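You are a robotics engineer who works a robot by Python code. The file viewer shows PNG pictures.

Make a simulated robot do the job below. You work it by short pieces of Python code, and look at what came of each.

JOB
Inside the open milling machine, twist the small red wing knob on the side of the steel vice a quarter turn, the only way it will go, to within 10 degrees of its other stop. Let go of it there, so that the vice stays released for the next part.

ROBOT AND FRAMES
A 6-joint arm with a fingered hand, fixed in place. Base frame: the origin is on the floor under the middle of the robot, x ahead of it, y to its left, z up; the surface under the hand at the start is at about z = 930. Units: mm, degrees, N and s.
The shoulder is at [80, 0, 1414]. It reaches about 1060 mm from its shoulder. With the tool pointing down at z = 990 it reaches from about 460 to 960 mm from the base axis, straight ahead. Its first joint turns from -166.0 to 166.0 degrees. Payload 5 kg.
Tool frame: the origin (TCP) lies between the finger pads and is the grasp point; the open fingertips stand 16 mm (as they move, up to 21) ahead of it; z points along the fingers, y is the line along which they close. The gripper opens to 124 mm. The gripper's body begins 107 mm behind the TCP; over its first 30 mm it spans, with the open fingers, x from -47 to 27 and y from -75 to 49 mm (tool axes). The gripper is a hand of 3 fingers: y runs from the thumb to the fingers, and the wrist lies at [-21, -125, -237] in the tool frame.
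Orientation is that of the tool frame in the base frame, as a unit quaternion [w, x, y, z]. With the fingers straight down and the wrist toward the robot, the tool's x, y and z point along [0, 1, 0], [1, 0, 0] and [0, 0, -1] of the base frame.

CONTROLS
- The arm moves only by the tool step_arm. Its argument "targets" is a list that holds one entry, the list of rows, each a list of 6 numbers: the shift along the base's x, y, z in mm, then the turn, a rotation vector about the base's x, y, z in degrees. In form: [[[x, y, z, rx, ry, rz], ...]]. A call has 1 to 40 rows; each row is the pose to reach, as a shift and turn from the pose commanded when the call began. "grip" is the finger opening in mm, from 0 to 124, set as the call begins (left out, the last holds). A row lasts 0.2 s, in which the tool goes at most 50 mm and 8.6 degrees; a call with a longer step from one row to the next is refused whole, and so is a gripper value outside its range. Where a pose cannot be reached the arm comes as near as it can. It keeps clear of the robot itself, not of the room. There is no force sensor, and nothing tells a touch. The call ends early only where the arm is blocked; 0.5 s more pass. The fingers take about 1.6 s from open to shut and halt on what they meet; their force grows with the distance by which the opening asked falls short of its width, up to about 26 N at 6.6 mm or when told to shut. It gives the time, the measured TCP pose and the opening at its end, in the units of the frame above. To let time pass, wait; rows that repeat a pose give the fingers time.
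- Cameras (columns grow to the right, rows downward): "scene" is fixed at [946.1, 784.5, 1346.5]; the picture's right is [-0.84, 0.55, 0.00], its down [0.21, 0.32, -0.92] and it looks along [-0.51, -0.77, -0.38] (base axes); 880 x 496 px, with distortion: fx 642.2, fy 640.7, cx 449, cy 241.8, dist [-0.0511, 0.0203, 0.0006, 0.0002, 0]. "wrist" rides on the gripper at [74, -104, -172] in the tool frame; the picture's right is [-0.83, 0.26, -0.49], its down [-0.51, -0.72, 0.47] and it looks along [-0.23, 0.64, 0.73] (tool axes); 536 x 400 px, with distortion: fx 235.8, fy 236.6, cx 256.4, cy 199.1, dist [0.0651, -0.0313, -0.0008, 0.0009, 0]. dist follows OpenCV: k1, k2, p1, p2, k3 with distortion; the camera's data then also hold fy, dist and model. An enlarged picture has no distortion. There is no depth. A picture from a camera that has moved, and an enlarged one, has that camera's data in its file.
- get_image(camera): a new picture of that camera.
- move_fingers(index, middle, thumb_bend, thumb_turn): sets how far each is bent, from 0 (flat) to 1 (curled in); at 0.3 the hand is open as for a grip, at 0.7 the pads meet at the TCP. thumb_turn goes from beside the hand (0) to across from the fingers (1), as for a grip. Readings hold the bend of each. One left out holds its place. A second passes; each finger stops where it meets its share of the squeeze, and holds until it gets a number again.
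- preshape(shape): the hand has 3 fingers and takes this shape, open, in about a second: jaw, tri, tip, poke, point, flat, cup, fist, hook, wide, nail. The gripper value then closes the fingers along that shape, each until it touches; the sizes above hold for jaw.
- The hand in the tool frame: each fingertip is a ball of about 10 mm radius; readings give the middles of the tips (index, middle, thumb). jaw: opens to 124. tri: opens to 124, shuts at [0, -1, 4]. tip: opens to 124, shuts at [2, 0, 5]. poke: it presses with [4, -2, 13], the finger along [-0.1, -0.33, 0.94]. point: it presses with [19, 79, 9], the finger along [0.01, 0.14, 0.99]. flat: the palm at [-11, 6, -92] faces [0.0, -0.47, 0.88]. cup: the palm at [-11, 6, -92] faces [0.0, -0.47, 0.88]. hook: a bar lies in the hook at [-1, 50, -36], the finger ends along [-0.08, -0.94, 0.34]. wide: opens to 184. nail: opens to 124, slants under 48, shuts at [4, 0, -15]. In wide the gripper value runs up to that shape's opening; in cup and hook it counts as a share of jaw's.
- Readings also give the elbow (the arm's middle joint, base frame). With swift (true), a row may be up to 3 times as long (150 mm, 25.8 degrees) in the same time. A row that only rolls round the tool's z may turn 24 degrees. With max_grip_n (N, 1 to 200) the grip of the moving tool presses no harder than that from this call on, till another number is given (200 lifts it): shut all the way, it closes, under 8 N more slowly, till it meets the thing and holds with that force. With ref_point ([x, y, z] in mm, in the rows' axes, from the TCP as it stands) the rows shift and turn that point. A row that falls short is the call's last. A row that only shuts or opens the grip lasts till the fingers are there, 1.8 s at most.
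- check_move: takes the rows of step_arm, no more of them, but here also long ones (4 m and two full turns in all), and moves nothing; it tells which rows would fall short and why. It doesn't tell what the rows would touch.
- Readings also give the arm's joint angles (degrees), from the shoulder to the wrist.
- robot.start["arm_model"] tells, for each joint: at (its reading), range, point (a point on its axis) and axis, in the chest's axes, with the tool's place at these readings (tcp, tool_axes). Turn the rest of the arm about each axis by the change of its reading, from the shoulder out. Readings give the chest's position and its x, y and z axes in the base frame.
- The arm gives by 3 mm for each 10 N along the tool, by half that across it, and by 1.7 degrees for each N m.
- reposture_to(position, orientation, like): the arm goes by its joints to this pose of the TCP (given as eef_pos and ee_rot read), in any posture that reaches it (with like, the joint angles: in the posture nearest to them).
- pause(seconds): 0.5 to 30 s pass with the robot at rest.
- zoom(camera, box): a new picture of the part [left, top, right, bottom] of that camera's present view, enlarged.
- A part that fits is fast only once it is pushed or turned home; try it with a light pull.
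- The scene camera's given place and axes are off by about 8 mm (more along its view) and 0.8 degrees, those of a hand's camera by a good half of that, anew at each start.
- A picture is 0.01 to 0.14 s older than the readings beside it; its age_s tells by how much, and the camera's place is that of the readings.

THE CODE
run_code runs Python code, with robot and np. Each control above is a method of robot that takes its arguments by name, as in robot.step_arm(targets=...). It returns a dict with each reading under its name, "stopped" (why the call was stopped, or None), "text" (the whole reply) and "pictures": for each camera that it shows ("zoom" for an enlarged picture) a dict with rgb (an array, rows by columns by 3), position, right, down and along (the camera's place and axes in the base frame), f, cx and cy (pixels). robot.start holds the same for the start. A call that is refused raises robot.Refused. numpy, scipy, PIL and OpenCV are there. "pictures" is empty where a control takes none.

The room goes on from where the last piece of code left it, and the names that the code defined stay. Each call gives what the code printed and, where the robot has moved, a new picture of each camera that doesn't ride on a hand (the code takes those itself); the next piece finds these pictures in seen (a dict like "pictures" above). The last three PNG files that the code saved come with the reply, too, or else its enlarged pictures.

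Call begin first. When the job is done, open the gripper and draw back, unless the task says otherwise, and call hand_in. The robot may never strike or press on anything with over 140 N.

Request:
begin()

```text
The code runs in /workdir/runs/start0.
time: 0.0
eef_pos: [662.4, 340.0, 1136.0]
ee_rot: [0.0, 0.707, 0.707, 0.001]
width: 123.6
shape: jaw
bend: [0.3, 0.3, 0.3, 0.97]
fingertips: [[9.4, 70.5, 4.3], [-16.4, 71.5, 4.3], [0.2, -71.9, 2.3]]
joint angles: [-34.9, 38.2, 0.0, 101.2, -21.0, -106.5, 22.9]
elbow: [315.1, 166.2, 1110.7]
chest position: [0.0, 0.4, 1421.4]
chest axes: [[1.0, 0.0004, 0.0], [-0.0004, 1.0, 0.0], [0.0, 0.0, 1.0]]
at 0 s; pictures: scene
```

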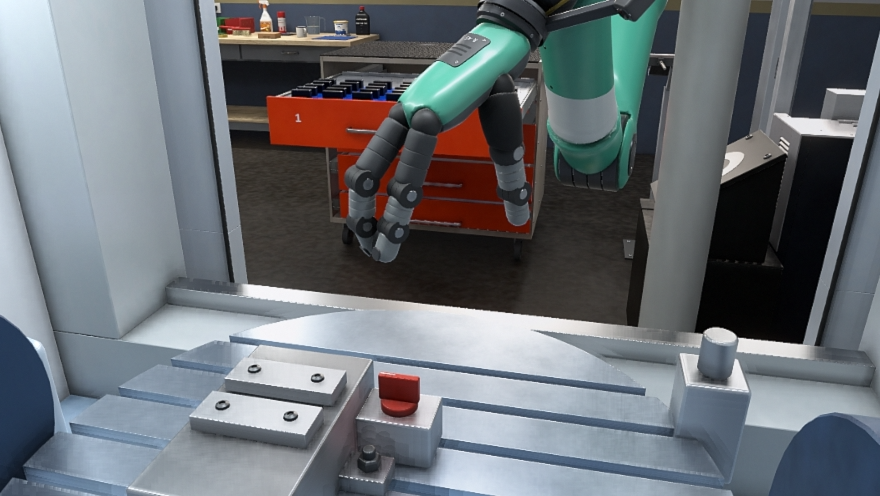

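```python
from PIL import Image
print({k:v for k,v in robot.start.items() if k not in('pictures','text')})
def save(p,name):
    Image.fromarray(np.asarray(p['rgb']).astype(np.uint8)).save(name)
def meta(p): return {k:v for k,v in p.items() if k!='rgb'}
s0=robot.get_image(camera='scene')['pictures']['scene']
w0=robot.get_image(camera='wrist')['pictures']['wrist']
print(meta(s0)); print(meta(w0))
z0=robot.zoom(camera='scene',box=[330,350,470,440])['pictures']['zoom']
print(meta(z0))
Image.fromarray(w0['rgb']).resize((1072,800),Image.LANCZOS).save('w0.png'); save(z0,'z0.png')
```

```text
{'stopped': None, 'time': 0.0, 'eef_pos': [662.4, 340.0, 1136.0], 'ee_rot': [0.0, 0.707, 0.707, 0.001], 'width': 123.6, 'shape': 'jaw', 'bend': [0.3, 0.3, 0.3, 0.97], 'fingertips': [[9.4, 70.5, 4.3], [-16.4, 71.5, 4.3], [0.2, -71.9, 2.3]], 'joint angles': [-34.9, 38.2, 0.0, 101.2, -21.0, -106.5, 22.9], 'elbow': [315.1, 166.2, 1110.7], 'chest position': [0.0, 0.4, 1421.4], 'chest axes': [[1.0, 0.0004, 0.0], [-0.0004, 1.0, 0.0], [0.0, 0.0, 1.0]], 'arm_model': {'at': [-34.9, 38.15, 0.0, 101.17, -21.02, -106.5, 22.87], 'range': [[-164.0, 164.0], [-66.0, 124.0], [0.0, 0.0], [2.0, 147.0], [-164.0, 164.0], [-115.0, 55.0], [-172.0, 172.0]], 'point': [[80.0, -0.1, 98.9], [80.0, -0.1, -7.8], [143.1, 43.9, -105.7], [315.8, 164.4, -309.7], [403.4, 225.5, -246.2], [537.2, 318.8, -56.4], [579.3, 318.9, -112.3]], 'axis': [[0.0, 0.0, -1.0], [0.5721, -0.8202, 0.0], [0.0, 0.0, 0.0], [0.5721, -0.8202, 0.0], [0.5346, 0.3728, 0.7584], [0.3108, -0.9213, 0.2338], [0.6017, 0.0003, -0.7987]], 'slides': [False, False, False, False, False, False, False], 'tcp': [661.9, 340.3, -293.9], 'tool_axes': [[-0.0005, 1.0, 0.0001], [1.0, 0.0005, -0.0001], [-0.0001, 0.0001, -1.0]]}}
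{'position': array([ 946.1,  784.5, 1346.5]), 'right': array([-0.8366,  0.5479,  0.    ]), 'down': array([ 0.2093,  0.3196, -0.9241]), 'along': array([-0.5063, -0.7731, -0.3821]), 'f': 642.2, 'cx': 449.0, 'cy': 241.8, 'fy': 640.7, 'dist': array([-0.0511,  0.0203,  0.0006,  0.0002,  0.    ]), 'model': 'radial', 'age_s': 0.081}
{'position': array([ 557.5,  415.2, 1308.2]), 'right': array([ 0.264 , -0.8294,  0.4924]), 'down': array([-0.7203, -0.509 , -0.4713]), 'along': array([ 0.6415, -0.2302, -0.7318]), 'f': 235.8, 'cx': 256.4, 'cy': 199.1, 'fy': 236.6, 'dist': array([ 0.0651, -0.0313, -0.0008,  0.0009,  0.    ]), 'model': 'radial', 'age_s': 0.091}
{'position': array([ 946.1,  784.5, 1346.5]), 'right': array([-0.8366,  0.5479,  0.    ]), 'down': array([ 0.2093,  0.3196, -0.9241]), 'along': array([-0.5063, -0.7731, -0.3821]), 'f': 3499.0, 'cx': 708.7, 'cy': -591.6, 'age_s': 0.081}
at 0 s; pictures: w0.png, z0.png
```

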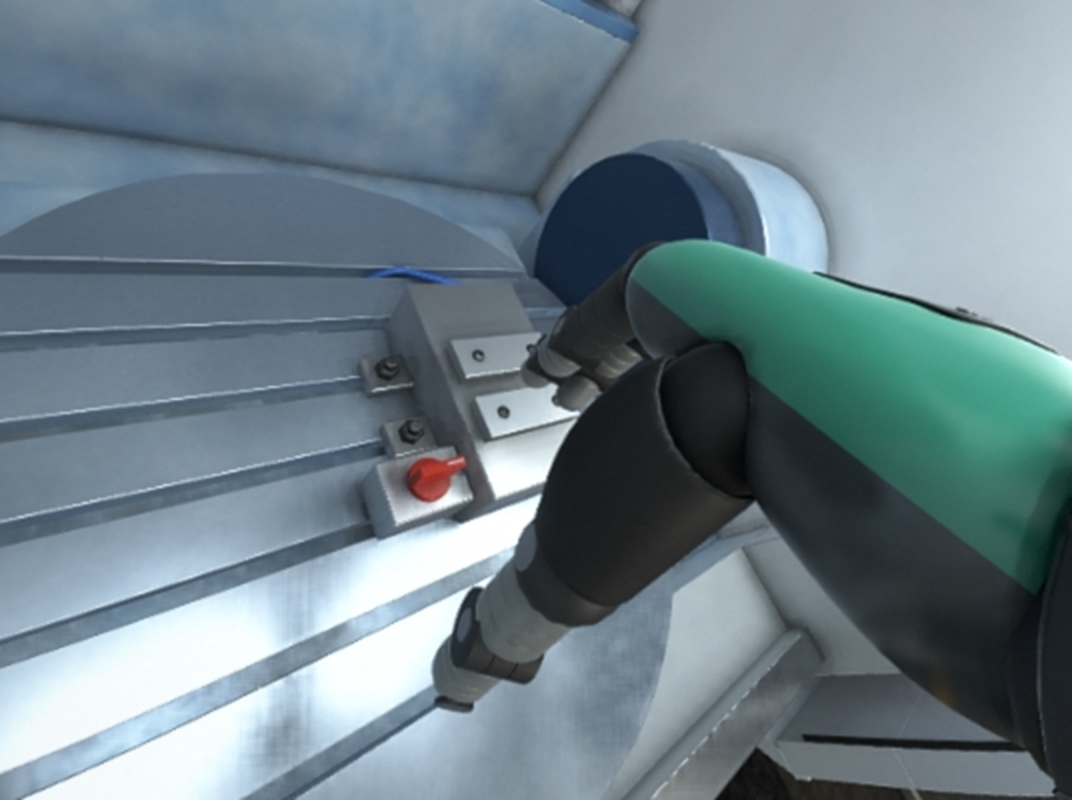

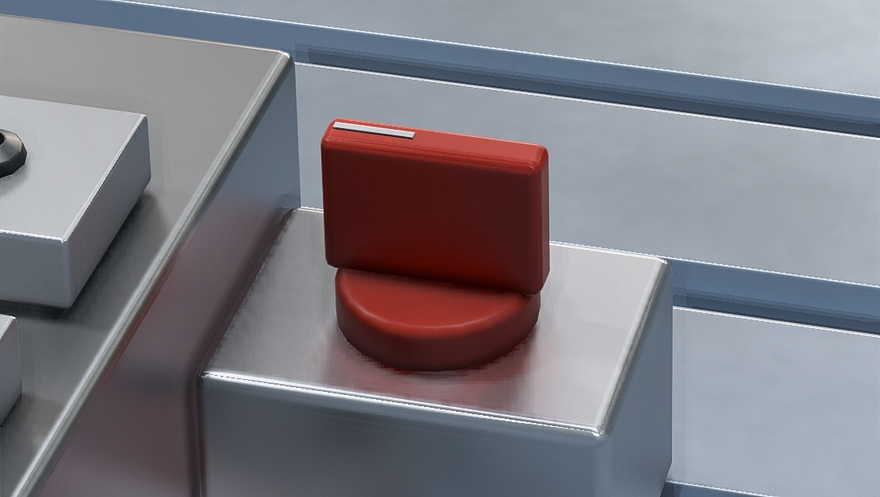

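```python
import cv2
zw0=robot.zoom(camera='wrist',box=[175,205,255,275])['pictures']['zoom']
print(meta(zw0), zw0['rgb'].shape)
save(zw0,'zw0.png')
def ray(p,u,v):
    fy=p.get('fy',p['f'])
    if 'dist' in p and p['dist'] is not None:
        K=np.array([[p['f'],0,p['cx']],[0,fy,p['cy']],[0,0,1.]])
        x,y=cv2.undistortPoints(np.array([[[u,v]]],float),K,np.array(p['dist'],float))[0,0]
    else:
        x=(u-p['cx'])/p['f']; y=(v-p['cy'])/fy
    d=np.array(p['right'])*x+np.array(p['down'])*y+np.array(p['along'])
    return np.array(p['position'],float), d/np.linalg.norm(d)
def proj(p,X):
    d=np.asarray(X,float)-p['position']
    c=np.array([d@p['right'],d@p['down'],d@p['along']])
    x,y=c[0]/c[2],c[1]/c[2]
    if 'dist' in p and p['dist'] is not None:
        k1,k2,p1,p2,k3=p['dist']; r2=x*x+y*y; s=1+k1*r2+k2*r2*r2+k3*r2**3
        x,y=x*s+2*p1*x*y+p2*(r2+2*x*x), y*s+p1*(r2+2*y*y)+2*p2*x*y
    return np.array([p['f']*x+p['cx'],p.get('fy',p['f'])*y+p['cy']])
def tri(rays):
    A=np.zeros((3,3));b=np.zeros(3)
    for o,d in rays:
        M=np.eye(3)-np.outer(d,d);A+=M;b+=M@o
    X=np.linalg.solve(A,b)
    return X,[round(float(np.linalg.norm(np.cross(X-o,d))),1) for o,d in rays]
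def onz(p,u,v,z):
    o,d=ray(p,u,v); return o+d*(z-o[2])/d[2]
```

```text
{'position': array([ 557.5,  415.2, 1308.2]), 'right': array([ 0.264 , -0.8294,  0.4924]), 'down': array([-0.7203, -0.509 , -0.4713]), 'along': array([ 0.6415, -0.2302, -0.7318]), 'f': 1345.3, 'cx': 502.8, 'cy': -33.6, 'age_s': 0.091} (396, 536, 3)
at 0 s; pictures: zw0.png
```

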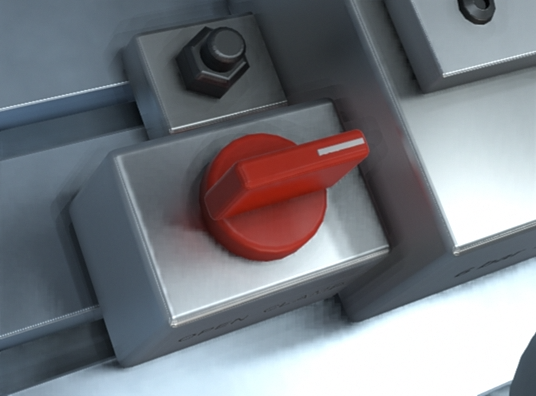

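```python
pairs={'mark_out':((334,124),(364,141)),'mark_in':((414,135),(319,152)),
'b_nr':((603,433),(115,155)),'b_fr':((668,260),(172,324)),'b_nl':((200,374),(333,100)),'b_fl':((293,209),(388,248)),
'wing_top_end':((542,153),(243,176)),'vice_corner':((287,53),(455,251))}
for k,(a,b) in pairs.items():
    X,e=tri([ray(z0,*a),ray(zw0,*b)]);print(k,X.round(1),e)
```

```text
mark_out [ 733.3  344.9 1020.8] [1.9, 1.9]
mark_in [ 724.   354.6 1020.8] [2.1, 2.1]
b_nr [714.8 395.9 985.1] [3.0, 3.0]
b_fr [682.3 364.2 985.7] [2.9, 2.9]
b_nl [761.6 349.2 985.8] [1.9, 1.9]
b_fl [728.8 318.4 986.5] [1.6, 1.6]
wing_top_end [ 708.7  369.1 1020. ] [2.3, 2.3]
vice_corner [ 723.8  308.8 1011.4] [1.7, 1.7]
at 0 s; pictures: none, as the robot has not moved
```

```python
from scipy.spatial.transform import Rotation as R
cur=np.array([662.4,340,1136.])
K=np.array([721.5,357,1015.])
d=K-cur
for seq in ([45,20,0,-20,-45,-55],[45,60,75,90,105,120,135,145],[-45,-60,-75,-90,-105,-120,-135]):
    rows=[[d[0],d[1],-40,0,0,seq[0]]]+[[*d,0,0,a] for a in seq]
    r=robot.check_move(targets=[rows]); print(seq); print(r['text'])
za=robot.zoom(camera='wrist',box=[185,240,255,280])['pictures']['zoom']; save(za,'a.png')
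zb=robot.zoom(camera='scene',box=[300,0,700,280])['pictures']['zoom']; save(zb,'b.png')
```

```text
[45, 20, 0, -20, -45, -55]
every row is in reach
fingertips at the last pose, as now bent (base frame): [[769.0, 304.0, 1009.0], [749.0, 289.0, 1008.0], [680.0, 416.0, 1011.0]]
[45, 60, 75, 90, 105, 120, 135, 145]
would fall short: row 8, 9 (row 8: the arm is stretched; short by 1.0 mm and 14.0 degrees; no clear posture reaches the last pose from here; it does with the tool turned by [5.0, -30.0, 0.0] degrees about the base axes)
fingertips at the last pose, as now bent (base frame): [[658.0, 391.0, 1009.0], [671.0, 412.0, 1008.0], [780.0, 316.0, 1011.0]]
[-45, -60, -75, -90, -105, -120, -135]
would fall short: row 5, 6, 7, 8 (row 5: the arm is stretched; short by 1.0 mm and 7.0 degrees; no clear posture reaches the last pose from here)
fingertips at the last pose, as now bent (base frame): [[677.0, 301.0, 1009.0], [659.0, 318.0, 1008.0], [772.0, 408.0, 1011.0]]
at 0 s; pictures: scene, a.png, b.png
```

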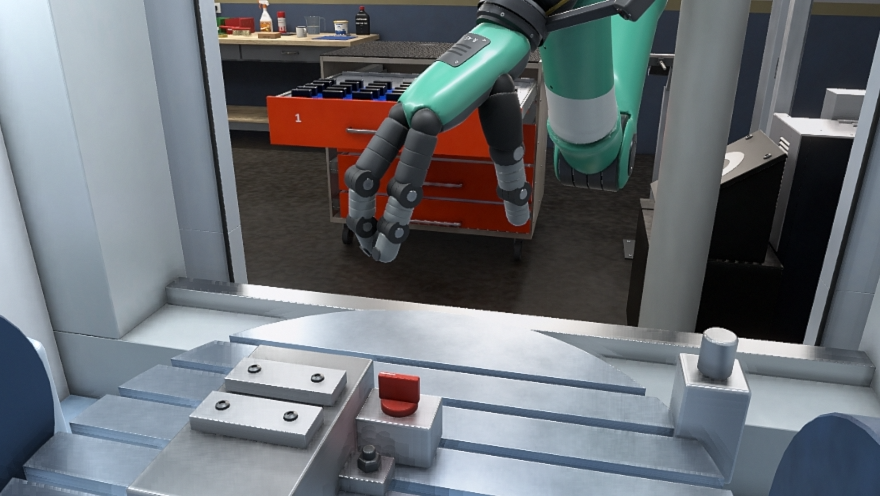

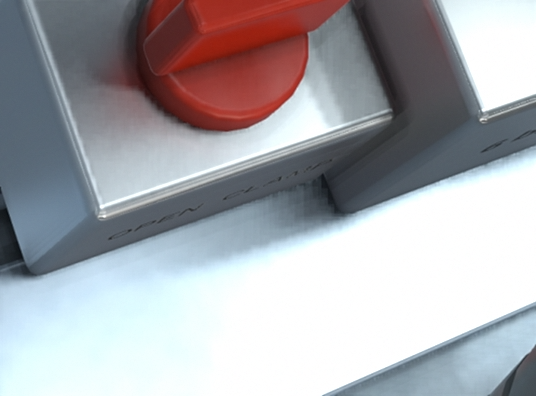

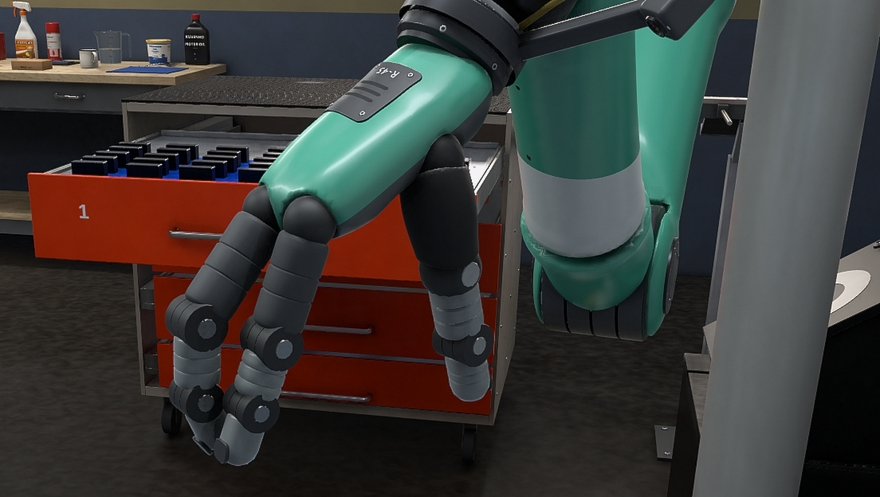

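```python
from scipy.optimize import least_squares
am=robot.start['arm_model']; chest=np.array(robot.start['chest position'])
P=np.array(am['point']);AX=np.array(am['axis']);q0=np.array(am['at']);rng=np.array(am['range'])
T0=np.array(am['tool_axes']).T
def fk(q):
    Rm=np.eye(3);t=np.zeros(3);pts=[]
    for i in range(7):
        pts.append(Rm@P[i]+t)
        if np.linalg.norm(AX[i])<.5: continue
        Ri=R.from_rotvec(AX[i]/np.linalg.norm(AX[i])*np.radians(q[i]-q0[i])).as_matrix()
        t=t+Rm@(P[i]-Ri@P[i]);Rm=Rm@Ri
    return Rm@np.array(am['tcp'])+t+chest,Rm@T0,np.array(pts)+chest
idx=[0,1,3,4,5,6]
def ik(p,Rt,qi):
    def f(x):
        q=qi.copy();q[idx]=x
        a,b,_=fk(q);return np.r_[a-p,R.from_matrix(b@Rt.T).as_rotvec()*300]
    s=least_squares(f,np.clip(qi[idx],rng[idx,0]+.01,rng[idx,1]-.01),bounds=(rng[idx,0],rng[idx,1]))
    q=qi.copy();q[idx]=s.x;return q,np.linalg.norm(s.fun)
Rd=np.array([[0,1,0],[1,0,0],[0,0,-1.]]).T
def Ryaw(a): return R.from_euler('z',a,degrees=True).as_matrix()@Rd
print(fk(q0)[0])
np.set_printoptions(suppress=True,linewidth=200)
for seq in ([0,20,45,60,75,90,105,120,135],[0,-20,-45,-55]):
    q=q0.copy()
    for a in seq:
        q,e=ik(K+[0,0,8],Ryaw(a),q);_,_,pts=fk(q);print(a,q.round(0),round(e,1),'elbow',pts[3].round(),'wrist',pts[5].round())
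for z in (900,930,960):
    print(z,[onz(s0,u,v,z).round() for u,v in [(172,280),(243,285),(805,345),(870,353),(310,317),(530,330)]])
```

```text
[ 661.9  340.7 1127.5]
0 [-33.  37.   0.  84. -19. -89.  28.] 0.0 elbow [ 315.  153. 1105.] wrist [ 597.  336. 1260.]
20 [-29.  36.   0.  86.  -5. -85.   8.] 0.0 elbow [ 320.  133. 1099.] wrist [ 612.  294. 1260.]
45 [-24.  38.   0.  83.  12. -85. -18.] 0.0 elbow [ 340.  116. 1109.] wrist [ 648.  254. 1260.]
60 [-22.  40.   0.  77.  22. -87. -33.] 0.0 elbow [ 358.  111. 1123.] wrist [ 678.  238. 1260.]
75 [-20.  44.   0.  70.  29. -91. -48.] 0.0 elbow [ 380.  110. 1145.] wrist [ 710.  231. 1260.]
90 [-19.  50.   0.  60.  35. -95. -63.] 0.0 elbow [ 403.  113. 1175.] wrist [ 743.  232. 1260.]
105 [-19.  56.   0.  46.  37. -98. -79.] 0.0 elbow [ 427.  121. 1217.] wrist [ 774.  242. 1260.]
120 [-20.  68.   0.  24.  37. -97. -97.] 0.0 elbow [ 455.  135. 1291.] wrist [ 802.  260. 1260.]
135 [ -21.   74.    0.   12.   34.  -98. -113.] 18.2 elbow [ 463.  146. 1335.] wrist [ 803.  275. 1266.]
0 [-33.  37.   0.  84. -19. -89.  28.] 0.0 elbow [ 315.  153. 1105.] wrist [ 597.  336. 1260.]
-20 [-36.  40.   0.  78. -30. -95.  47.] 0.0 elbow [ 320.  177. 1122.] wrist [ 597.  380. 1261.]
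-45 [ -39.   47.    0.   64.  -38. -103.   72.] 0.0 elbow [ 339.  208. 1162.] wrist [ 618.  430. 1261.]
-55 [ -39.   51.    0.   57.  -39. -107.   82.] 0.0 elbow [ 351.  219. 1184.] wrist [ 632.  447. 1261.]
900 [array([ 814., -228.,  900.]), array([ 723., -147.,  900.]), array([156., 439., 900.]), array([104., 498., 900.]), array([673.,   7., 900.]), array([435., 206., 900.])]
930 [array([ 823., -160.,  930.]), array([738., -85., 930.]), array([209., 462., 930.]), array([161., 517., 930.]), array([692.,  59., 930.]), array([469., 245., 930.])]
960 [array([832., -92., 960.]), array([753., -22., 960.]), array([262., 485., 960.]), array([217., 536., 960.]), array([710., 112., 960.]), array([504., 284., 960.])]
at 0 s; pictures: none, as the robot has not moved
```

```python
from scipy.spatial.transform import Slerp
cmd={'p':np.array([662.4,340,1136.]),'R':Rd.copy()}
def Rq(q): return R.from_quat([q[1],q[2],q[3],q[0]]).as_matrix()
def show(r):
    Rm=Rq(r['ee_rot']); y=Rm[:,1]
    print('t',r['time'],'pos',r['eef_pos'],'yaw',round(np.degrees(np.arctan2(y[1],y[0])),1),'z',Rm[:,2].round(3),'w',r['width'],'bend',r['bend'],'tips',r['fingertips'],'stop',r['stopped'])
def goto(p,Rt,step=25,astep=6,hold=0,**kw):
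    p=np.array(p,float);dp=p-cmd['p'];rv=R.from_matrix(Rt@cmd['R'].T).as_rotvec(degrees=True)
    n=int(max(1,np.ceil(np.linalg.norm(dp)/step),np.ceil(np.linalg.norm(rv)/astep)))
    rows=[[*map(float,dp*(i+1)/n),*map(float,rv*(i+1)/n)] for i in range(n)]
    rows+= [rows[-1]]*hold
    r=robot.step_arm(targets=[rows],**kw)
    cmd['p']=p;cmd['R']=Rt.copy();show(r)
    if r['stopped']: print(r['text'])
    return r
views=[]
def wview(r,name,X=(721.5,357,1000),half=42):
    robot.pause(seconds=0.5)
    w=robot.get_image(camera='wrist');p=w['pictures']['wrist']
    u,v=proj(p,X)
    l=int(np.clip(u-half*1.34,0,536-2*half*1.34));t=int(np.clip(v-half,0,400-2*half))
    z=robot.zoom(camera='wrist',box=[l,t,int(l+2*half*1.34),t+2*half])['pictures']['zoom']
    views.append(dict(name=name,full=p,zoom=z,pos=np.array(r['eef_pos']),R=Rq(r['ee_rot'])))
    return z
r=goto([721.5,357,1100],Ryaw(45),grip=50,hold=2)
z1=wview(r,'y45');save(z1,'a.png')
Image.fromarray(views[-1]['full']['rgb']).resize((1072,800),Image.LANCZOS).save('b.png')
```

```text
t 2.3 pos [720.8, 355.8, 1106.9] yaw 45.0 z [-0.004  0.006 -1.   ] w 49.0 bend [0.54, 0.54, 0.55, 1.0] tips [[8.4, 34.1, 4.6], [-15.7, 35.2, 5.1], [-0.3, -34.8, 4.5]] stop None
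at 3 s; pictures: scene, a.png, b.png
```

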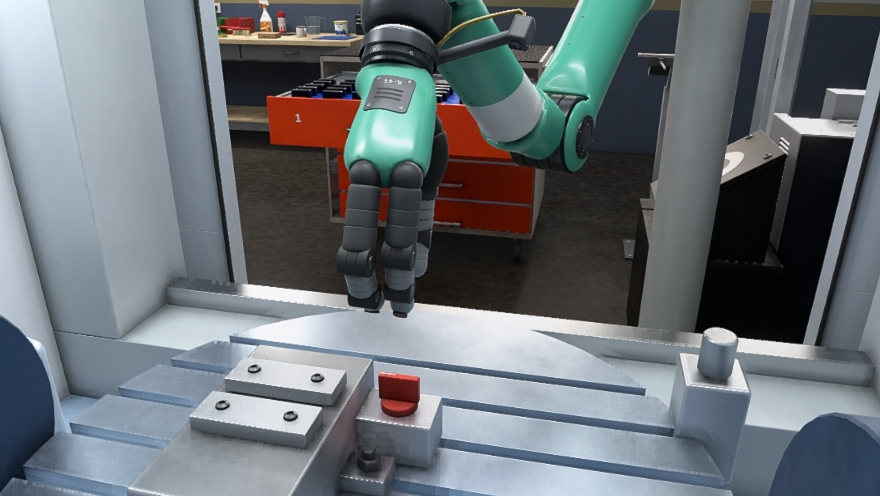

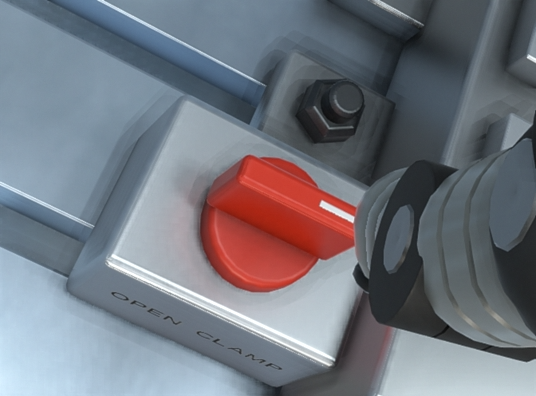

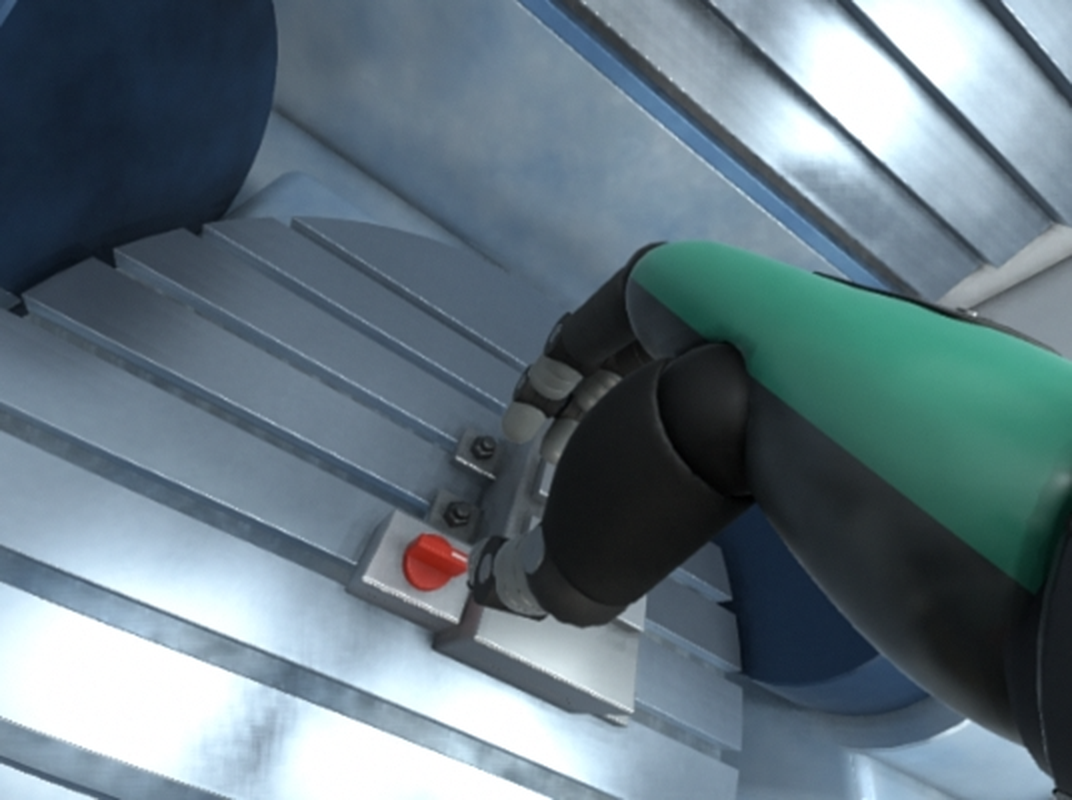

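```python
r=robot.pause(seconds=1);print(r['text'])
print(fk(np.array(r['joint angles']))[0])
print(meta(views[-1]['full']))
print(robot.check_move(targets=[[[0,0,0,0,0,0]]])['text'])
```

```text
time: 3.8
eef_pos: [720.8, 356.0, 1106.6]
ee_rot: [-0.003, 0.383, 0.924, 0.002]
width: 49.0
shape: jaw
bend: [0.54, 0.54, 0.55, 1.0]
fingertips: [[8.4, 34.1, 4.6], [-15.7, 35.2, 5.1], [-0.3, -34.8, 4.5]]
joint angles: [-23.9, 42.6, 0.0, 86.4, 12.8, -93.7, -16.1]
elbow: [364.2, 122.3, 1136.0]
chest position: [0.0, 0.4, 1421.4]
chest axes: [[1.0, 0.0004, 0.0], [-0.0004, 1.0, 0.0], [0.0, 0.0, 1.0]]
[ 720.58425986  356.53491813 1098.79582644]
{'position': array([ 596. ,  333.5, 1279.5]), 'right': array([ 0.7717, -0.4053,  0.4902]), 'down': array([-0.1524, -0.866 , -0.4763]), 'along': array([ 0.6175,  0.2927, -0.73  ]), 'f': 235.8, 'cx': 256.4, 'cy': 199.1, 'fy': 236.6, 'dist': array([ 0.0651, -0.0313, -0.0008,  0.0009,  0.    ]), 'model': 'radial', 'age_s': 0.108}
every row is in reach
fingertips at the last pose, as now bent (base frame): [[739.0, 387.0, 1093.0], [757.0, 371.0, 1093.0], [696.0, 333.0, 1094.0]]
at 4 s; pictures: scene
```

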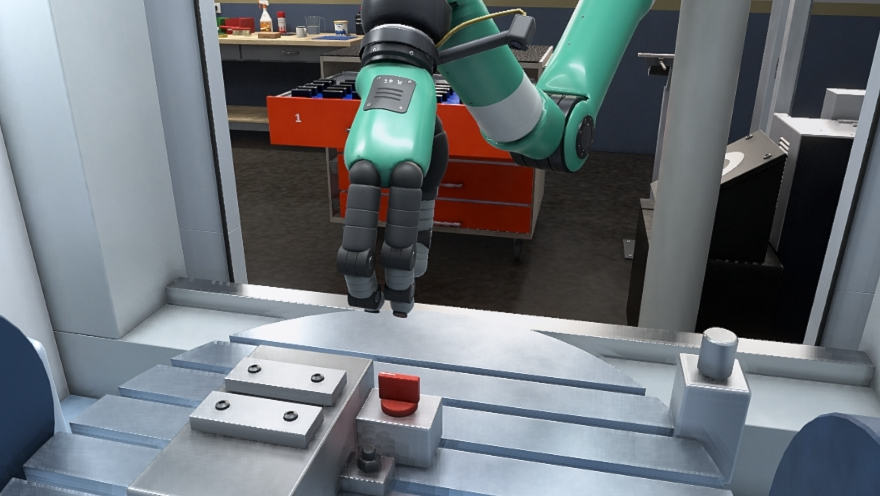

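```python
r=goto([721.5,357,1100],Ryaw(0),grip=90,hold=2)
z2=wview(r,'y0');save(z2,'a.png');show(robot.pause(seconds=.5))
r=goto([721.5,357,1100],Ryaw(-45),hold=2)
z3=wview(r,'y-45');save(z3,'b.png');show(robot.pause(seconds=.5))
```

```text
t 6.8 pos [721.5, 357.0, 1098.3] yaw 0.1 z [ 0.004 -0.001 -1.   ] w 91.2 bend [0.41, 0.41, 0.4, 0.99] tips [[8.1, 53.7, 4.4], [-15.8, 55.6, 5.6], [0.0, -55.5, 3.6]] stop None
t 7.8 pos [721.5, 357.0, 1098.6] yaw 0.1 z [ 0.006  0.    -1.   ] w 91.2 bend [0.41, 0.41, 0.4, 0.99] tips [[8.1, 53.7, 4.4], [-15.8, 55.6, 5.6], [0.0, -55.5, 3.6]] stop None
t 9.9 pos [722.4, 357.7, 1097.2] yaw -45.2 z [ 0.004  0.002 -1.   ] w 91.2 bend [0.41, 0.41, 0.4, 0.99] tips [[8.1, 53.7, 4.4], [-15.8, 55.6, 5.6], [0.0, -55.5, 3.6]] stop None
t 10.9 pos [722.4, 357.7, 1097.2] yaw -45.2 z [ 0.002  0.001 -1.   ] w 91.2 bend [0.41, 0.41, 0.4, 0.99] tips [[8.1, 53.7, 4.4], [-15.8, 55.6, 5.6], [0.0, -55.5, 3.6]] stop None
at 11 s; pictures: scene, a.png, b.png
```

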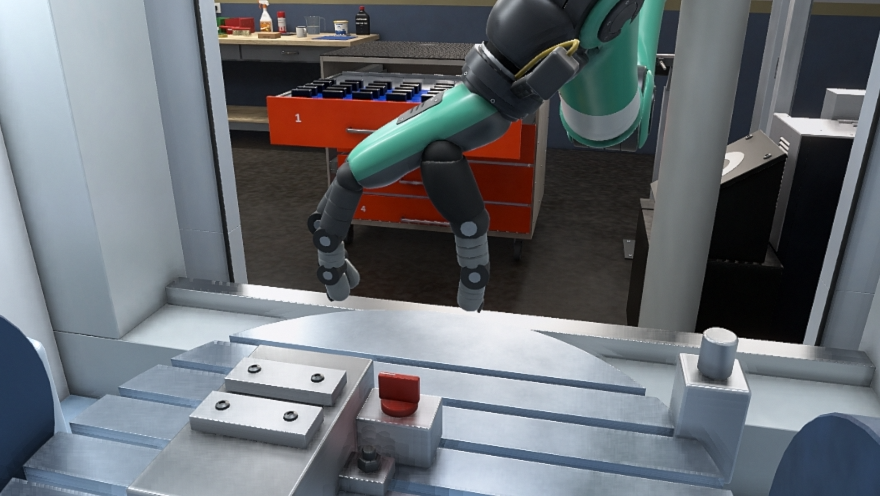

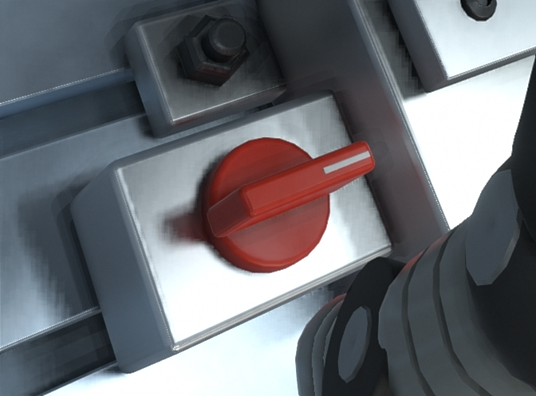

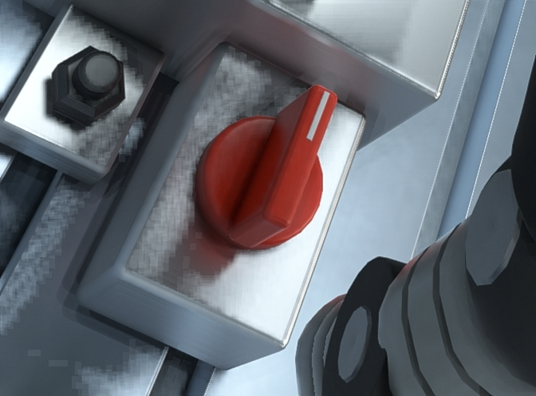

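```python
r=goto([721.5,357,1100],Ryaw(45),hold=2)
z4=wview(r,'y45b');save(z4,'a.png');show(robot.pause(seconds=.5))
r=goto([721.5,357,1100],Ryaw(80),hold=2)
z5=wview(r,'y80');save(z5,'b.png');show(robot.pause(seconds=.5))
```

```text
t 14.6 pos [722.7, 357.6, 1096.7] yaw 45.1 z [ 0.003  0.001 -1.   ] w 91.2 bend [0.41, 0.41, 0.4, 0.99] tips [[8.1, 53.7, 4.4], [-15.8, 55.6, 5.6], [0.0, -55.5, 3.6]] stop None
t 15.6 pos [722.8, 357.5, 1096.8] yaw 45.0 z [ 0.002 -0.001 -1.   ] w 91.2 bend [0.41, 0.41, 0.4, 0.99] tips [[8.1, 53.7, 4.4], [-15.8, 55.6, 5.6], [0.0, -55.5, 3.6]] stop None
t 17.3 pos [722.7, 357.6, 1097.2] yaw 80.1 z [-0.002  0.004 -1.   ] w 91.2 bend [0.41, 0.41, 0.4, 0.99] tips [[8.1, 53.7, 4.4], [-15.8, 55.6, 5.6], [0.0, -55.5, 3.6]] stop None
t 18.3 pos [722.5, 357.7, 1097.0] yaw 80.0 z [-0.004  0.002 -1.   ] w 91.2 bend [0.41, 0.41, 0.4, 0.99] tips [[8.1, 53.7, 4.4], [-15.8, 55.6, 5.6], [0.0, -55.5, 3.6]] stop None
at 18 s; pictures: scene, a.png, b.png
```

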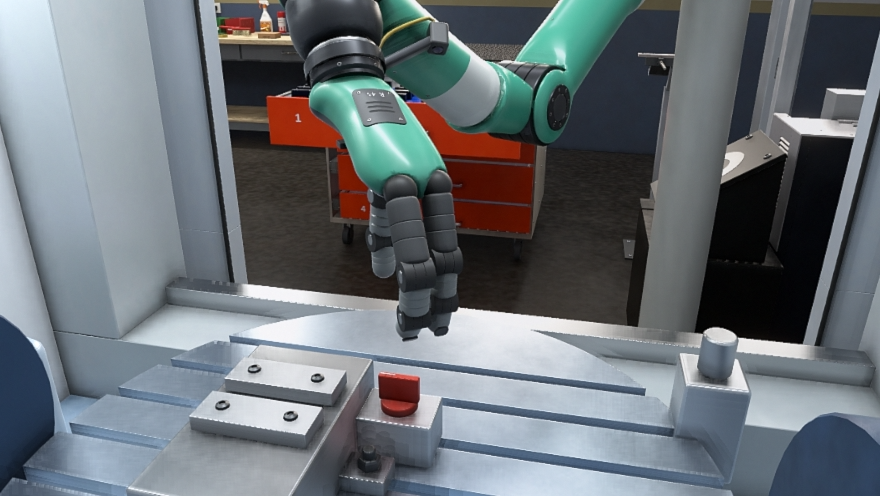

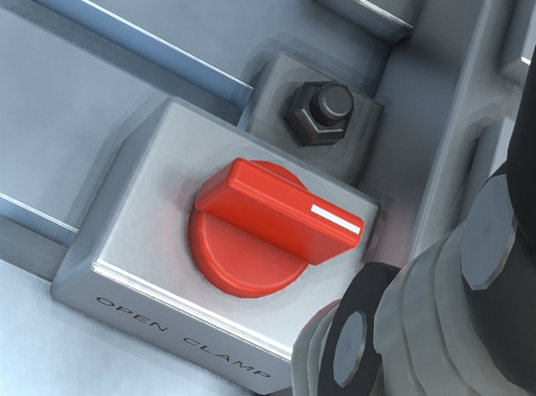

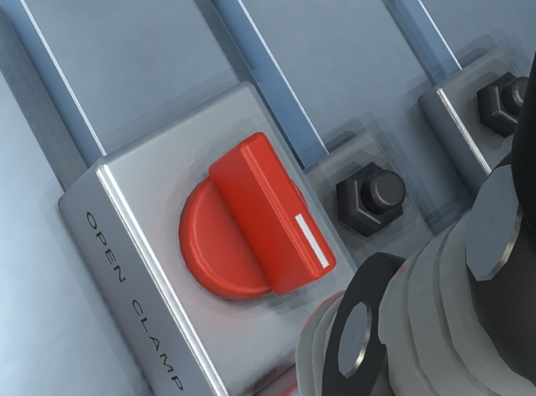

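```python
def mark(p,a,b):
    im=p['rgb'].astype(float);a=np.array(a,float);b=np.array(b,float)
    H,W=im.shape[:2];yy,xx=np.mgrid[:H,:W];L=np.linalg.norm(b-a);d=(b-a)/L
    s=(xx-a[0])*d[0]+(yy-a[1])*d[1];t=-(xx-a[0])*d[1]+(yy-a[1])*d[0]
    m=(s>-4)&(s<L+4)&(abs(t)<7);g=im[...,1];th=(np.percentile(g[m],95)+np.percentile(g[m],15))/2
    m&=g>th;P_=np.c_[xx[m],yy[m]].astype(float);c=P_.mean(0);w,v=np.linalg.eigh(np.cov(P_.T));e=v[:,1]*np.sign(v[:,1]@d);h=np.sqrt(3*w[1])
    return c-e*h,c+e*h
obs=[(zw0,Rd,dict(mo=(364,141),mi=(319,152),nr=(115,155),fr=(172,324),fl=(388,248),nl=(333,100),st=(226,41))),
(z1,Ryaw(45),dict(mi=(320,204),fr=(108,260),nr=(186,98),fl=(333,365),st=(347,96))),
(z2,Ryaw(0),dict(mo=(369,154),mi=(324,170),nr=(117,165),fr=(173,348),nl=(333,94),st=(226,36))),
(z3,Ryaw(-45),dict(mo=(327,93),mi=(310,139),fr=(285,346),fl=(362,116),nr=(125,269),nl=(224,44),st=(98,69))),
(z4,Ryaw(45),dict(mo=(359,230),mi=(312,208),fr=(94,266),nr=(172,99),st=(335,99))),
(z5,Ryaw(80),dict(mo=(326,266),mi=(299,215),fr=(100,164),nr=(249,83),st=(388,187)))]
for p,_,o in obs:
    if 'mo' in o: o['mo'],o['mi']=mark(p,o['mo'],o['mi'])
so=dict(mo=(334,124),mi=(414,135),nr=(603,433),fr=(668,260),nl=(200,374),fl=(293,209));so['mo'],so['mi']=mark(z0,so['mo'],so['mi'])
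names=['mo','mi','nr','fr','fl','nl','st']
def adj(p,c):
    M=np.array([p['right'],p['down'],p['along']]).T;q=dict(p)
    q['position']=p['position']+M@c[:3];M2=M@R.from_rotvec(c[3:],degrees=True).as_matrix()
    q['right'],q['down'],q['along']=M2.T;return q
X0=np.array([tri([ray(p,*o[n]) for p,_,o in obs if n in o])[0] for n in names]);print(X0.round(1))
def res(x):
    X=dict(zip(names,x[12:].reshape(-1,3)));r=[]
    for p,_,o in obs:
        q=adj(p,x[:6])
        for n in o: r+=list((proj(q,X[n])-o[n])/(2 if n in('mo','mi','st') else 3.5))
    q=adj(z0,x[6:12])
    for n in so: r+=list((proj(q,X[n])-so[n])/(2 if n in('mo','mi') else 4))
    return np.r_[r,x[:3]/3,x[3:6]/.35,x[6:9]/6,x[9:12]/.6]
s=least_squares(res,np.r_[np.zeros(12),X0.ravel()]);cw=s.x[:6];cs=s.x[6:12]
X=dict(zip(names,s.x[12:].reshape(-1,3)));print(cw.round(2),cs.round(2),np.sqrt(np.mean(s.fun**2)))
sd=np.sqrt(np.diag(np.linalg.inv(s.jac.T@s.jac)))[12:].reshape(-1,3)
for n,e in zip(names,sd):print(n,X[n].round(1),e.round(1))
def ang(v):return np.degrees(np.arctan2(v[1],v[0]))
print('mark',ang(X['mo']-X['mi']),'block',ang(X['fl']-X['fr']),ang(X['nl']-X['nr']),ang(X['nr']-X['fr']),ang(X['nl']-X['fl']),'centre',(X['nr']+X['fr']+X['fl']+X['nl'])/4)
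```

```text
[[ 737.2  341.4 1013.9]
 [ 727.6  351.  1013.9]
 [ 717.7  392.7  981.3]
 [ 685.3  360.3  979.7]
 [ 734.5  313.4  978. ]
 [ 767.3  345.4  979. ]
 [ 769.4  379.9  971.6]]
[ 2.26 -0.14 -0.14 -0.62  0.02  0.08] [-4.01  2.9   9.54 -0.14 -0.39  0.  ] 0.9499824408140997
mo [ 736.3  338.3 1014.1] [0.3 0.3 3.8]
mi [ 726.9  347.9 1014.1] [0.3 0.3 3.8]
nr [717.7 389.9 979.2] [0.4 0.4 4. ]
fr [684.7 357.4 978.7] [0.5 0.4 4.1]
fl [731.8 310.5 978.9] [0.6 0.7 4.2]
nl [764.3 342.5 978.8] [0.6 0.7 4.1]
st [769.3 376.5 970.3] [0.7 0.4 4.3]
mark -45.61339121694267 block -44.87688589113282 -45.450873583554426 44.56841258504744 44.50805605847574 centre [724.60156192 350.08066075 978.89645809]
at 18 s; pictures: none, as the robot has not moved
```

```python
KX,KY=724.6,350.1
r=goto([KX,KY,1100],Ryaw(-45.4),grip=10,hold=1)
r=goto([KX,KY,1060],Ryaw(-45.4),step=10,hold=3)
r=robot.pause(seconds=1);show(r)
zs=robot.zoom(camera='scene',box=[270,270,540,430])['pictures']['zoom']
q=adj(zs,cs);im=zs['rgb'].copy()
Rm=Rq(r['ee_rot']);pp=np.array(r['eef_pos'])
for t in r['fingertips']:
    Xw=pp+Rm@np.array(t);u=proj(q,Xw);rad=10*q['f']/((Xw-q['position'])@q['along'])
    cv2.circle(im,tuple(int(round(a)) for a in u),int(rad),(255,255,0),1)
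for n in X: cv2.circle(im,tuple(int(round(a)) for a in proj(q,X[n])),2,(0,255,0),-1)
Image.fromarray(im).save('a.png')
zw=robot.zoom(camera='wrist',box=[170,200,330,320])['pictures']['zoom']
q=adj(zw,cw);im=zw['rgb'].copy()
for t in r['fingertips']:
    Xw=pp+Rm@np.array(t);u=proj(q,Xw);rad=10*q['f']/((Xw-q['position'])@q['along'])
    cv2.circle(im,tuple(int(round(a)) for a in u),int(rad),(255,255,0),1)
for n in X: cv2.circle(im,tuple(int(round(a)) for a in proj(q,X[n])),2,(0,255,0),-1)
Image.fromarray(im).resize((1072,792),Image.LANCZOS).save('b.png')
```

```text
t 23.0 pos [723.0, 349.8, 1097.5] yaw -45.6 z [-0.001  0.002 -1.   ] w 8.2 bend [0.66, 0.67, 0.67, 1.0] tips [[8.3, 15.2, 4.5], [-15.9, 15.3, 5.3], [-0.4, -16.0, 4.5]] stop None
t 24.5 pos [724.1, 350.4, 1058.1] yaw -45.4 z [ 0.  0. -1.] w 8.2 bend [0.66, 0.67, 0.67, 1.0] tips [[8.3, 15.2, 4.5], [-15.9, 15.3, 5.3], [-0.4, -16.0, 4.5]] stop None
t 25.5 pos [724.0, 350.4, 1058.1] yaw -45.4 z [ 0.  0. -1.] w 8.2 bend [0.66, 0.67, 0.67, 1.0] tips [[8.3, 15.2, 4.5], [-15.9, 15.3, 5.3], [-0.4, -16.0, 4.5]] stop None
at 26 s; pictures: scene, a.png, b.png
```

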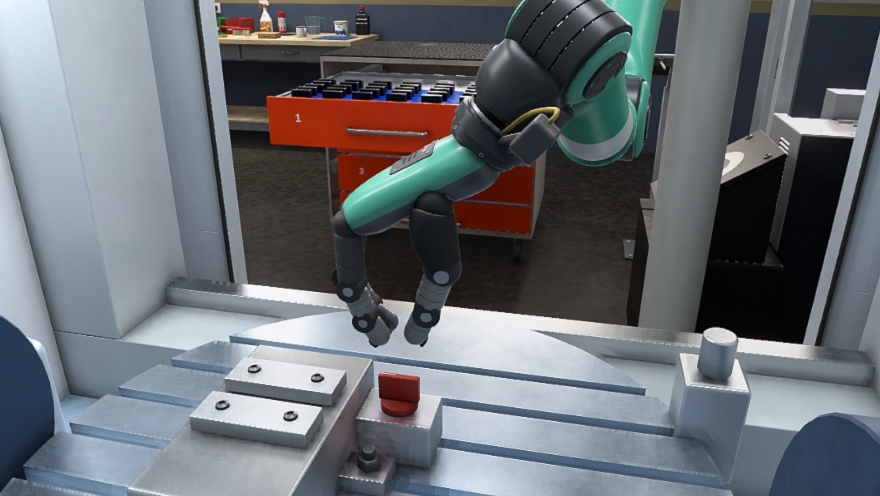

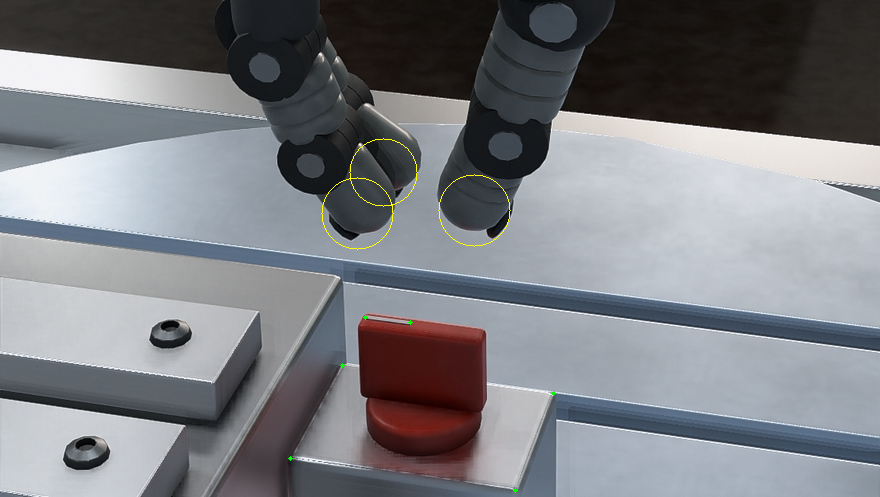

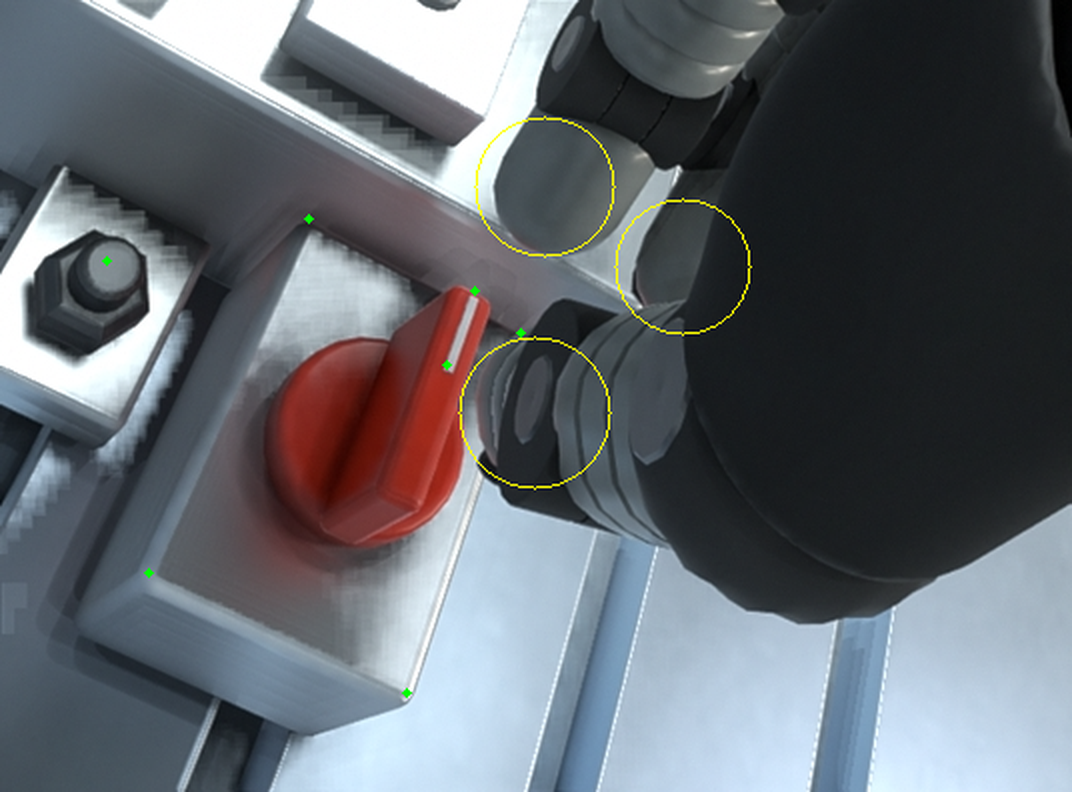

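```python
o=dict(mo=(474/2,297/2),mi=(452/2,372/2),nr=(150/2,582/2),fr=(406/2,699/2),nl=(310/2,228/2),st=(109/2,267/2))
o['mo'],o['mi']=mark(zw,o['mo'],o['mi']);obs.append((zw,None,o))
tipsW=[pp+Rm@np.array(t) for t in r['fingertips']]
def res2(x):
    q=adj(zs,x[6:12]);e=[*(proj(q,tipsW[0])-(360,201))/5,*(proj(q,tipsW[2])-(472,198))/5]
    q=adj(zw,x[:6]);e+=[*(proj(q,tipsW[0])-(555/2,188/2))/5]
    return np.r_[res(x),e]
s=least_squares(res2,s.x);cw=s.x[:6];cs=s.x[6:12]
X=dict(zip(names,s.x[12:].reshape(-1,3)));print(cw.round(2),cs.round(2),np.sqrt(np.mean(s.fun**2)),s.fun[-6:].round(1))
for n in names:print(n,X[n].round(1))
print('centre',(X['nr']+X['fr']+X['fl']+X['nl'])/4,'mark',ang(X['mo']-X['mi']))
qz=adj(z0,cs);qw=adj(zw0,cw)
print('vice corner',tri([ray(qz,287,53),ray(qw,455,251)]))
print('jaw corner',tri([ray(qz,146,116),ray(qw,443,76)]))
print('wing bottom end',tri([ray(qz,537,293),ray(qw,215,219)]))
print('block foot',tri([ray(adj(s0,cs),430,467),ray(qw,70,207)]))
for ty in (0,5,8,12):
  for tx in (0,-5,5):
    Tl=R.from_euler('yx',[ty,tx],degrees=True).as_matrix()
    out=[]
    for seq in ([45,90,120,135,142],[0,-45,-52]):
        q=q0.copy()
        for a in seq:
            q,e=ik(np.array([KX,KY,1000-8.]),Ryaw(a)@R.from_euler('y',-ty,degrees=True).as_matrix()@R.from_euler('x',tx,degrees=True).as_matrix(),q)
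            out.append((a,int(q[3]),int(q[5]),round(e)))
    print(ty,tx,out)
```

```text
[ 0.64 -1.1   0.85 -0.98  0.01  0.01] [-4.09  4.5   8.07 -0.24 -0.38 -0.12] 0.9150330444040075 [-0.7  0.3  0.3  0.2  0.1 -0.4]
mo [ 736.4  338.3 1010.5]
mi [ 726.9  348.  1010.5]
nr [717.4 390.2 975.4]
fr [684.3 357.5 974.9]
fl [731.7 310.2 974.8]
nl [764.3 342.4 974.7]
st [769.5 376.6 966.1]
centre [724.43947473 350.10549102 974.95434533] mark -45.625766067246694
vice corner (array([ 726.7886146 ,  300.91304026, 1000.12503692]), [0.0, 0.0])
jaw corner (array([ 763.79988406,  325.76046684, 1014.93214694]), [0.1, 0.1])
wing bottom end (array([711.80058836, 360.34498369, 980.9501508 ]), [0.4, 0.4])
block foot (array([717.5485361 , 391.03410132, 932.73886166]), [0.1, 0.1])
0 0 [(45, 80, -81, 0), (90, 56, -91, 0), (120, 11, -90, 2), (135, 11, -95, 23), (142, 11, -98, 32), (0, 82, -85, 0), (-45, 62, -100, 0), (-52, 57, -102, 0)]
0 -5 [(45, 84, -77, 0), (90, 57, -90, 0), (120, 11, -91, 7), (135, 11, -97, 32), (142, 11, -99, 42), (0, 85, -81, 0), (-45, 62, -99, 0), (-52, 55, -101, 0)]
0 5 [(45, 76, -85, 0), (90, 55, -92, 0), (120, 21, -93, 0), (135, 11, -94, 15), (142, 11, -96, 23), (0, 78, -88, 0), (-45, 62, -101, 0), (-52, 58, -103, 0)]
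5 0 [(45, 82, -80, 0), (90, 63, -90, 0), (120, 35, -96, 0), (135, 11, -94, 10), (142, 11, -96, 19), (0, 79, -86, 0), (-45, 55, -101, 0), (-52, 49, -103, 0)]
5 -5 [(45, 86, -76, 0), (90, 64, -88, 0), (120, 29, -95, 0), (135, 11, -95, 19), (142, 11, -98, 30), (0, 83, -82, 0), (-45, 55, -100, 0), (-52, 47, -102, 0)]
5 5 [(45, 78, -84, 0), (90, 62, -91, 0), (120, 40, -97, 0), (135, 11, -92, 1), (142, 11, -95, 9), (0, 75, -89, 0), (-45, 54, -102, 0), (-52, 49, -104, 0)]
8 0 [(45, 83, -80, 0), (90, 67, -89, 0), (120, 42, -97, 0), (135, 11, -93, 1), (142, 11, -95, 12), (0, 77, -87, 0), (-45, 50, -102, 0), (-52, 43, -103, 0)]
8 -5 [(45, 86, -76, 0), (90, 67, -87, 0), (120, 37, -96, 0), (135, 11, -94, 11), (142, 11, -97, 23), (0, 81, -83, 0), (-45, 50, -100, 0), (-52, 42, -102, 0)]
8 5 [(45, 79, -84, 0), (90, 66, -90, 0), (120, 46, -98, 0), (135, 30, -98, 0), (142, 11, -94, 1), (0, 73, -90, 0), (-45, 49, -102, 0), (-52, 43, -104, 0)]
12 0 [(45, 84, -79, 0), (90, 71, -87, 0), (120, 50, -97, 0), (135, 31, -99, 0), (142, 11, -94, 2), (0, 75, -87, 0), (-45, 42, -102, 0), (-52, 32, -102, 0)]
12 -5 [(45, 87, -75, 0), (90, 72, -86, 0), (120, 45, -96, 0), (135, 11, -93, 1), (142, 11, -96, 13), (0, 78, -84, 0), (-45, 42, -101, 0), (-52, 31, -101, 0)]
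12 5 [(45, 80, -83, 0), (90, 70, -89, 0), (120, 53, -97, 0), (135, 40, -100, 0), (142, 32, -100, 0), (0, 70, -91, 0), (-45, 40, -102, 0), (-52, 32, -102, 0)]
at 26 s; pictures: none, as the robot has not moved
```

```python
KX,KY=724.4,350.1
g=np.array([-3.8,-0.4,4.8])
def tilt(ty,tx): return R.from_euler('y',-ty,degrees=True).as_matrix()@R.from_euler('x',tx,degrees=True).as_matrix()
TL=tilt(11,5)
def pose(a,z,TL_=None):
    Rt=Ryaw(a)@(TL if TL_ is None else TL_)
    return np.array([KX,KY,z+2.0])-Rt@g,Rt
def rel(r):
    Rm=Rq(r['ee_rot']);pp=np.array(r['eef_pos']);print(' grasp pt',(pp+Rm@g).round(1),' tips',[(pp+Rm@np.array(t)).round(1).tolist() for t in r['fingertips']],'joints',r['joint angles'])
def look(tag=''):
    global zs,zw
    zs=robot.zoom(camera='scene',box=[305,330,495,440])['pictures']['zoom'];save(zs,'a.png')
    zw=robot.zoom(camera='wrist',box=[190,190,330,295])['pictures']['zoom']
    Image.fromarray(zw['rgb']).resize((1072,int(zw['rgb'].shape[0]*2)),Image.LANCZOS).save('b.png')
A0=44.5
r=goto(*pose(A0,1060),grip=30,hold=1)
r=goto(*pose(A0,1028),step=8,hold=3);rel(r)
rows=[]
for a in (A0,70,90,110,125,135,140):
    p,Rt=pose(a,1001);rows.append([*(p-cmd['p']),*R.from_matrix(Rt@cmd['R'].T).as_rotvec(degrees=True)])
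print(robot.check_move(targets=[np.array(rows).tolist()])['text'])
look()
```

```text
t 29.2 pos [722.8, 353.9, 1064.7] yaw 43.6 z [ 0.074 -0.198 -0.978] w 28.2 bend [0.6, 0.6, 0.61, 1.0] tips [[8.0, 24.6, 5.6], [-16.7, 24.3, 5.5], [0.4, -26.3, 4.5]] stop None
t 30.7 pos [722.2, 354.5, 1033.0] yaw 43.4 z [ 0.073 -0.193 -0.978] w 28.2 bend [0.6, 0.6, 0.61, 1.0] tips [[8.0, 24.6, 5.6], [-16.7, 24.3, 5.5], [0.4, -26.3, 4.5]] stop None
 grasp pt [ 724.9  350.6 1029.1]  tips [[734.9, 375.9, 1024.0], [751.7, 358.3, 1028.8], [703.2, 335.9, 1030.7]] joints [-28.7, 38.7, 0.0, 82.6, -0.7, -87.5, -19.0]
every row is in reach
fingertips at the last pose, as now bent (base frame): [[697.0, 358.0, 997.0], [713.0, 376.0, 1001.0], [741.0, 331.0, 1004.0]]
at 31 s; pictures: scene, a.png, b.png
```

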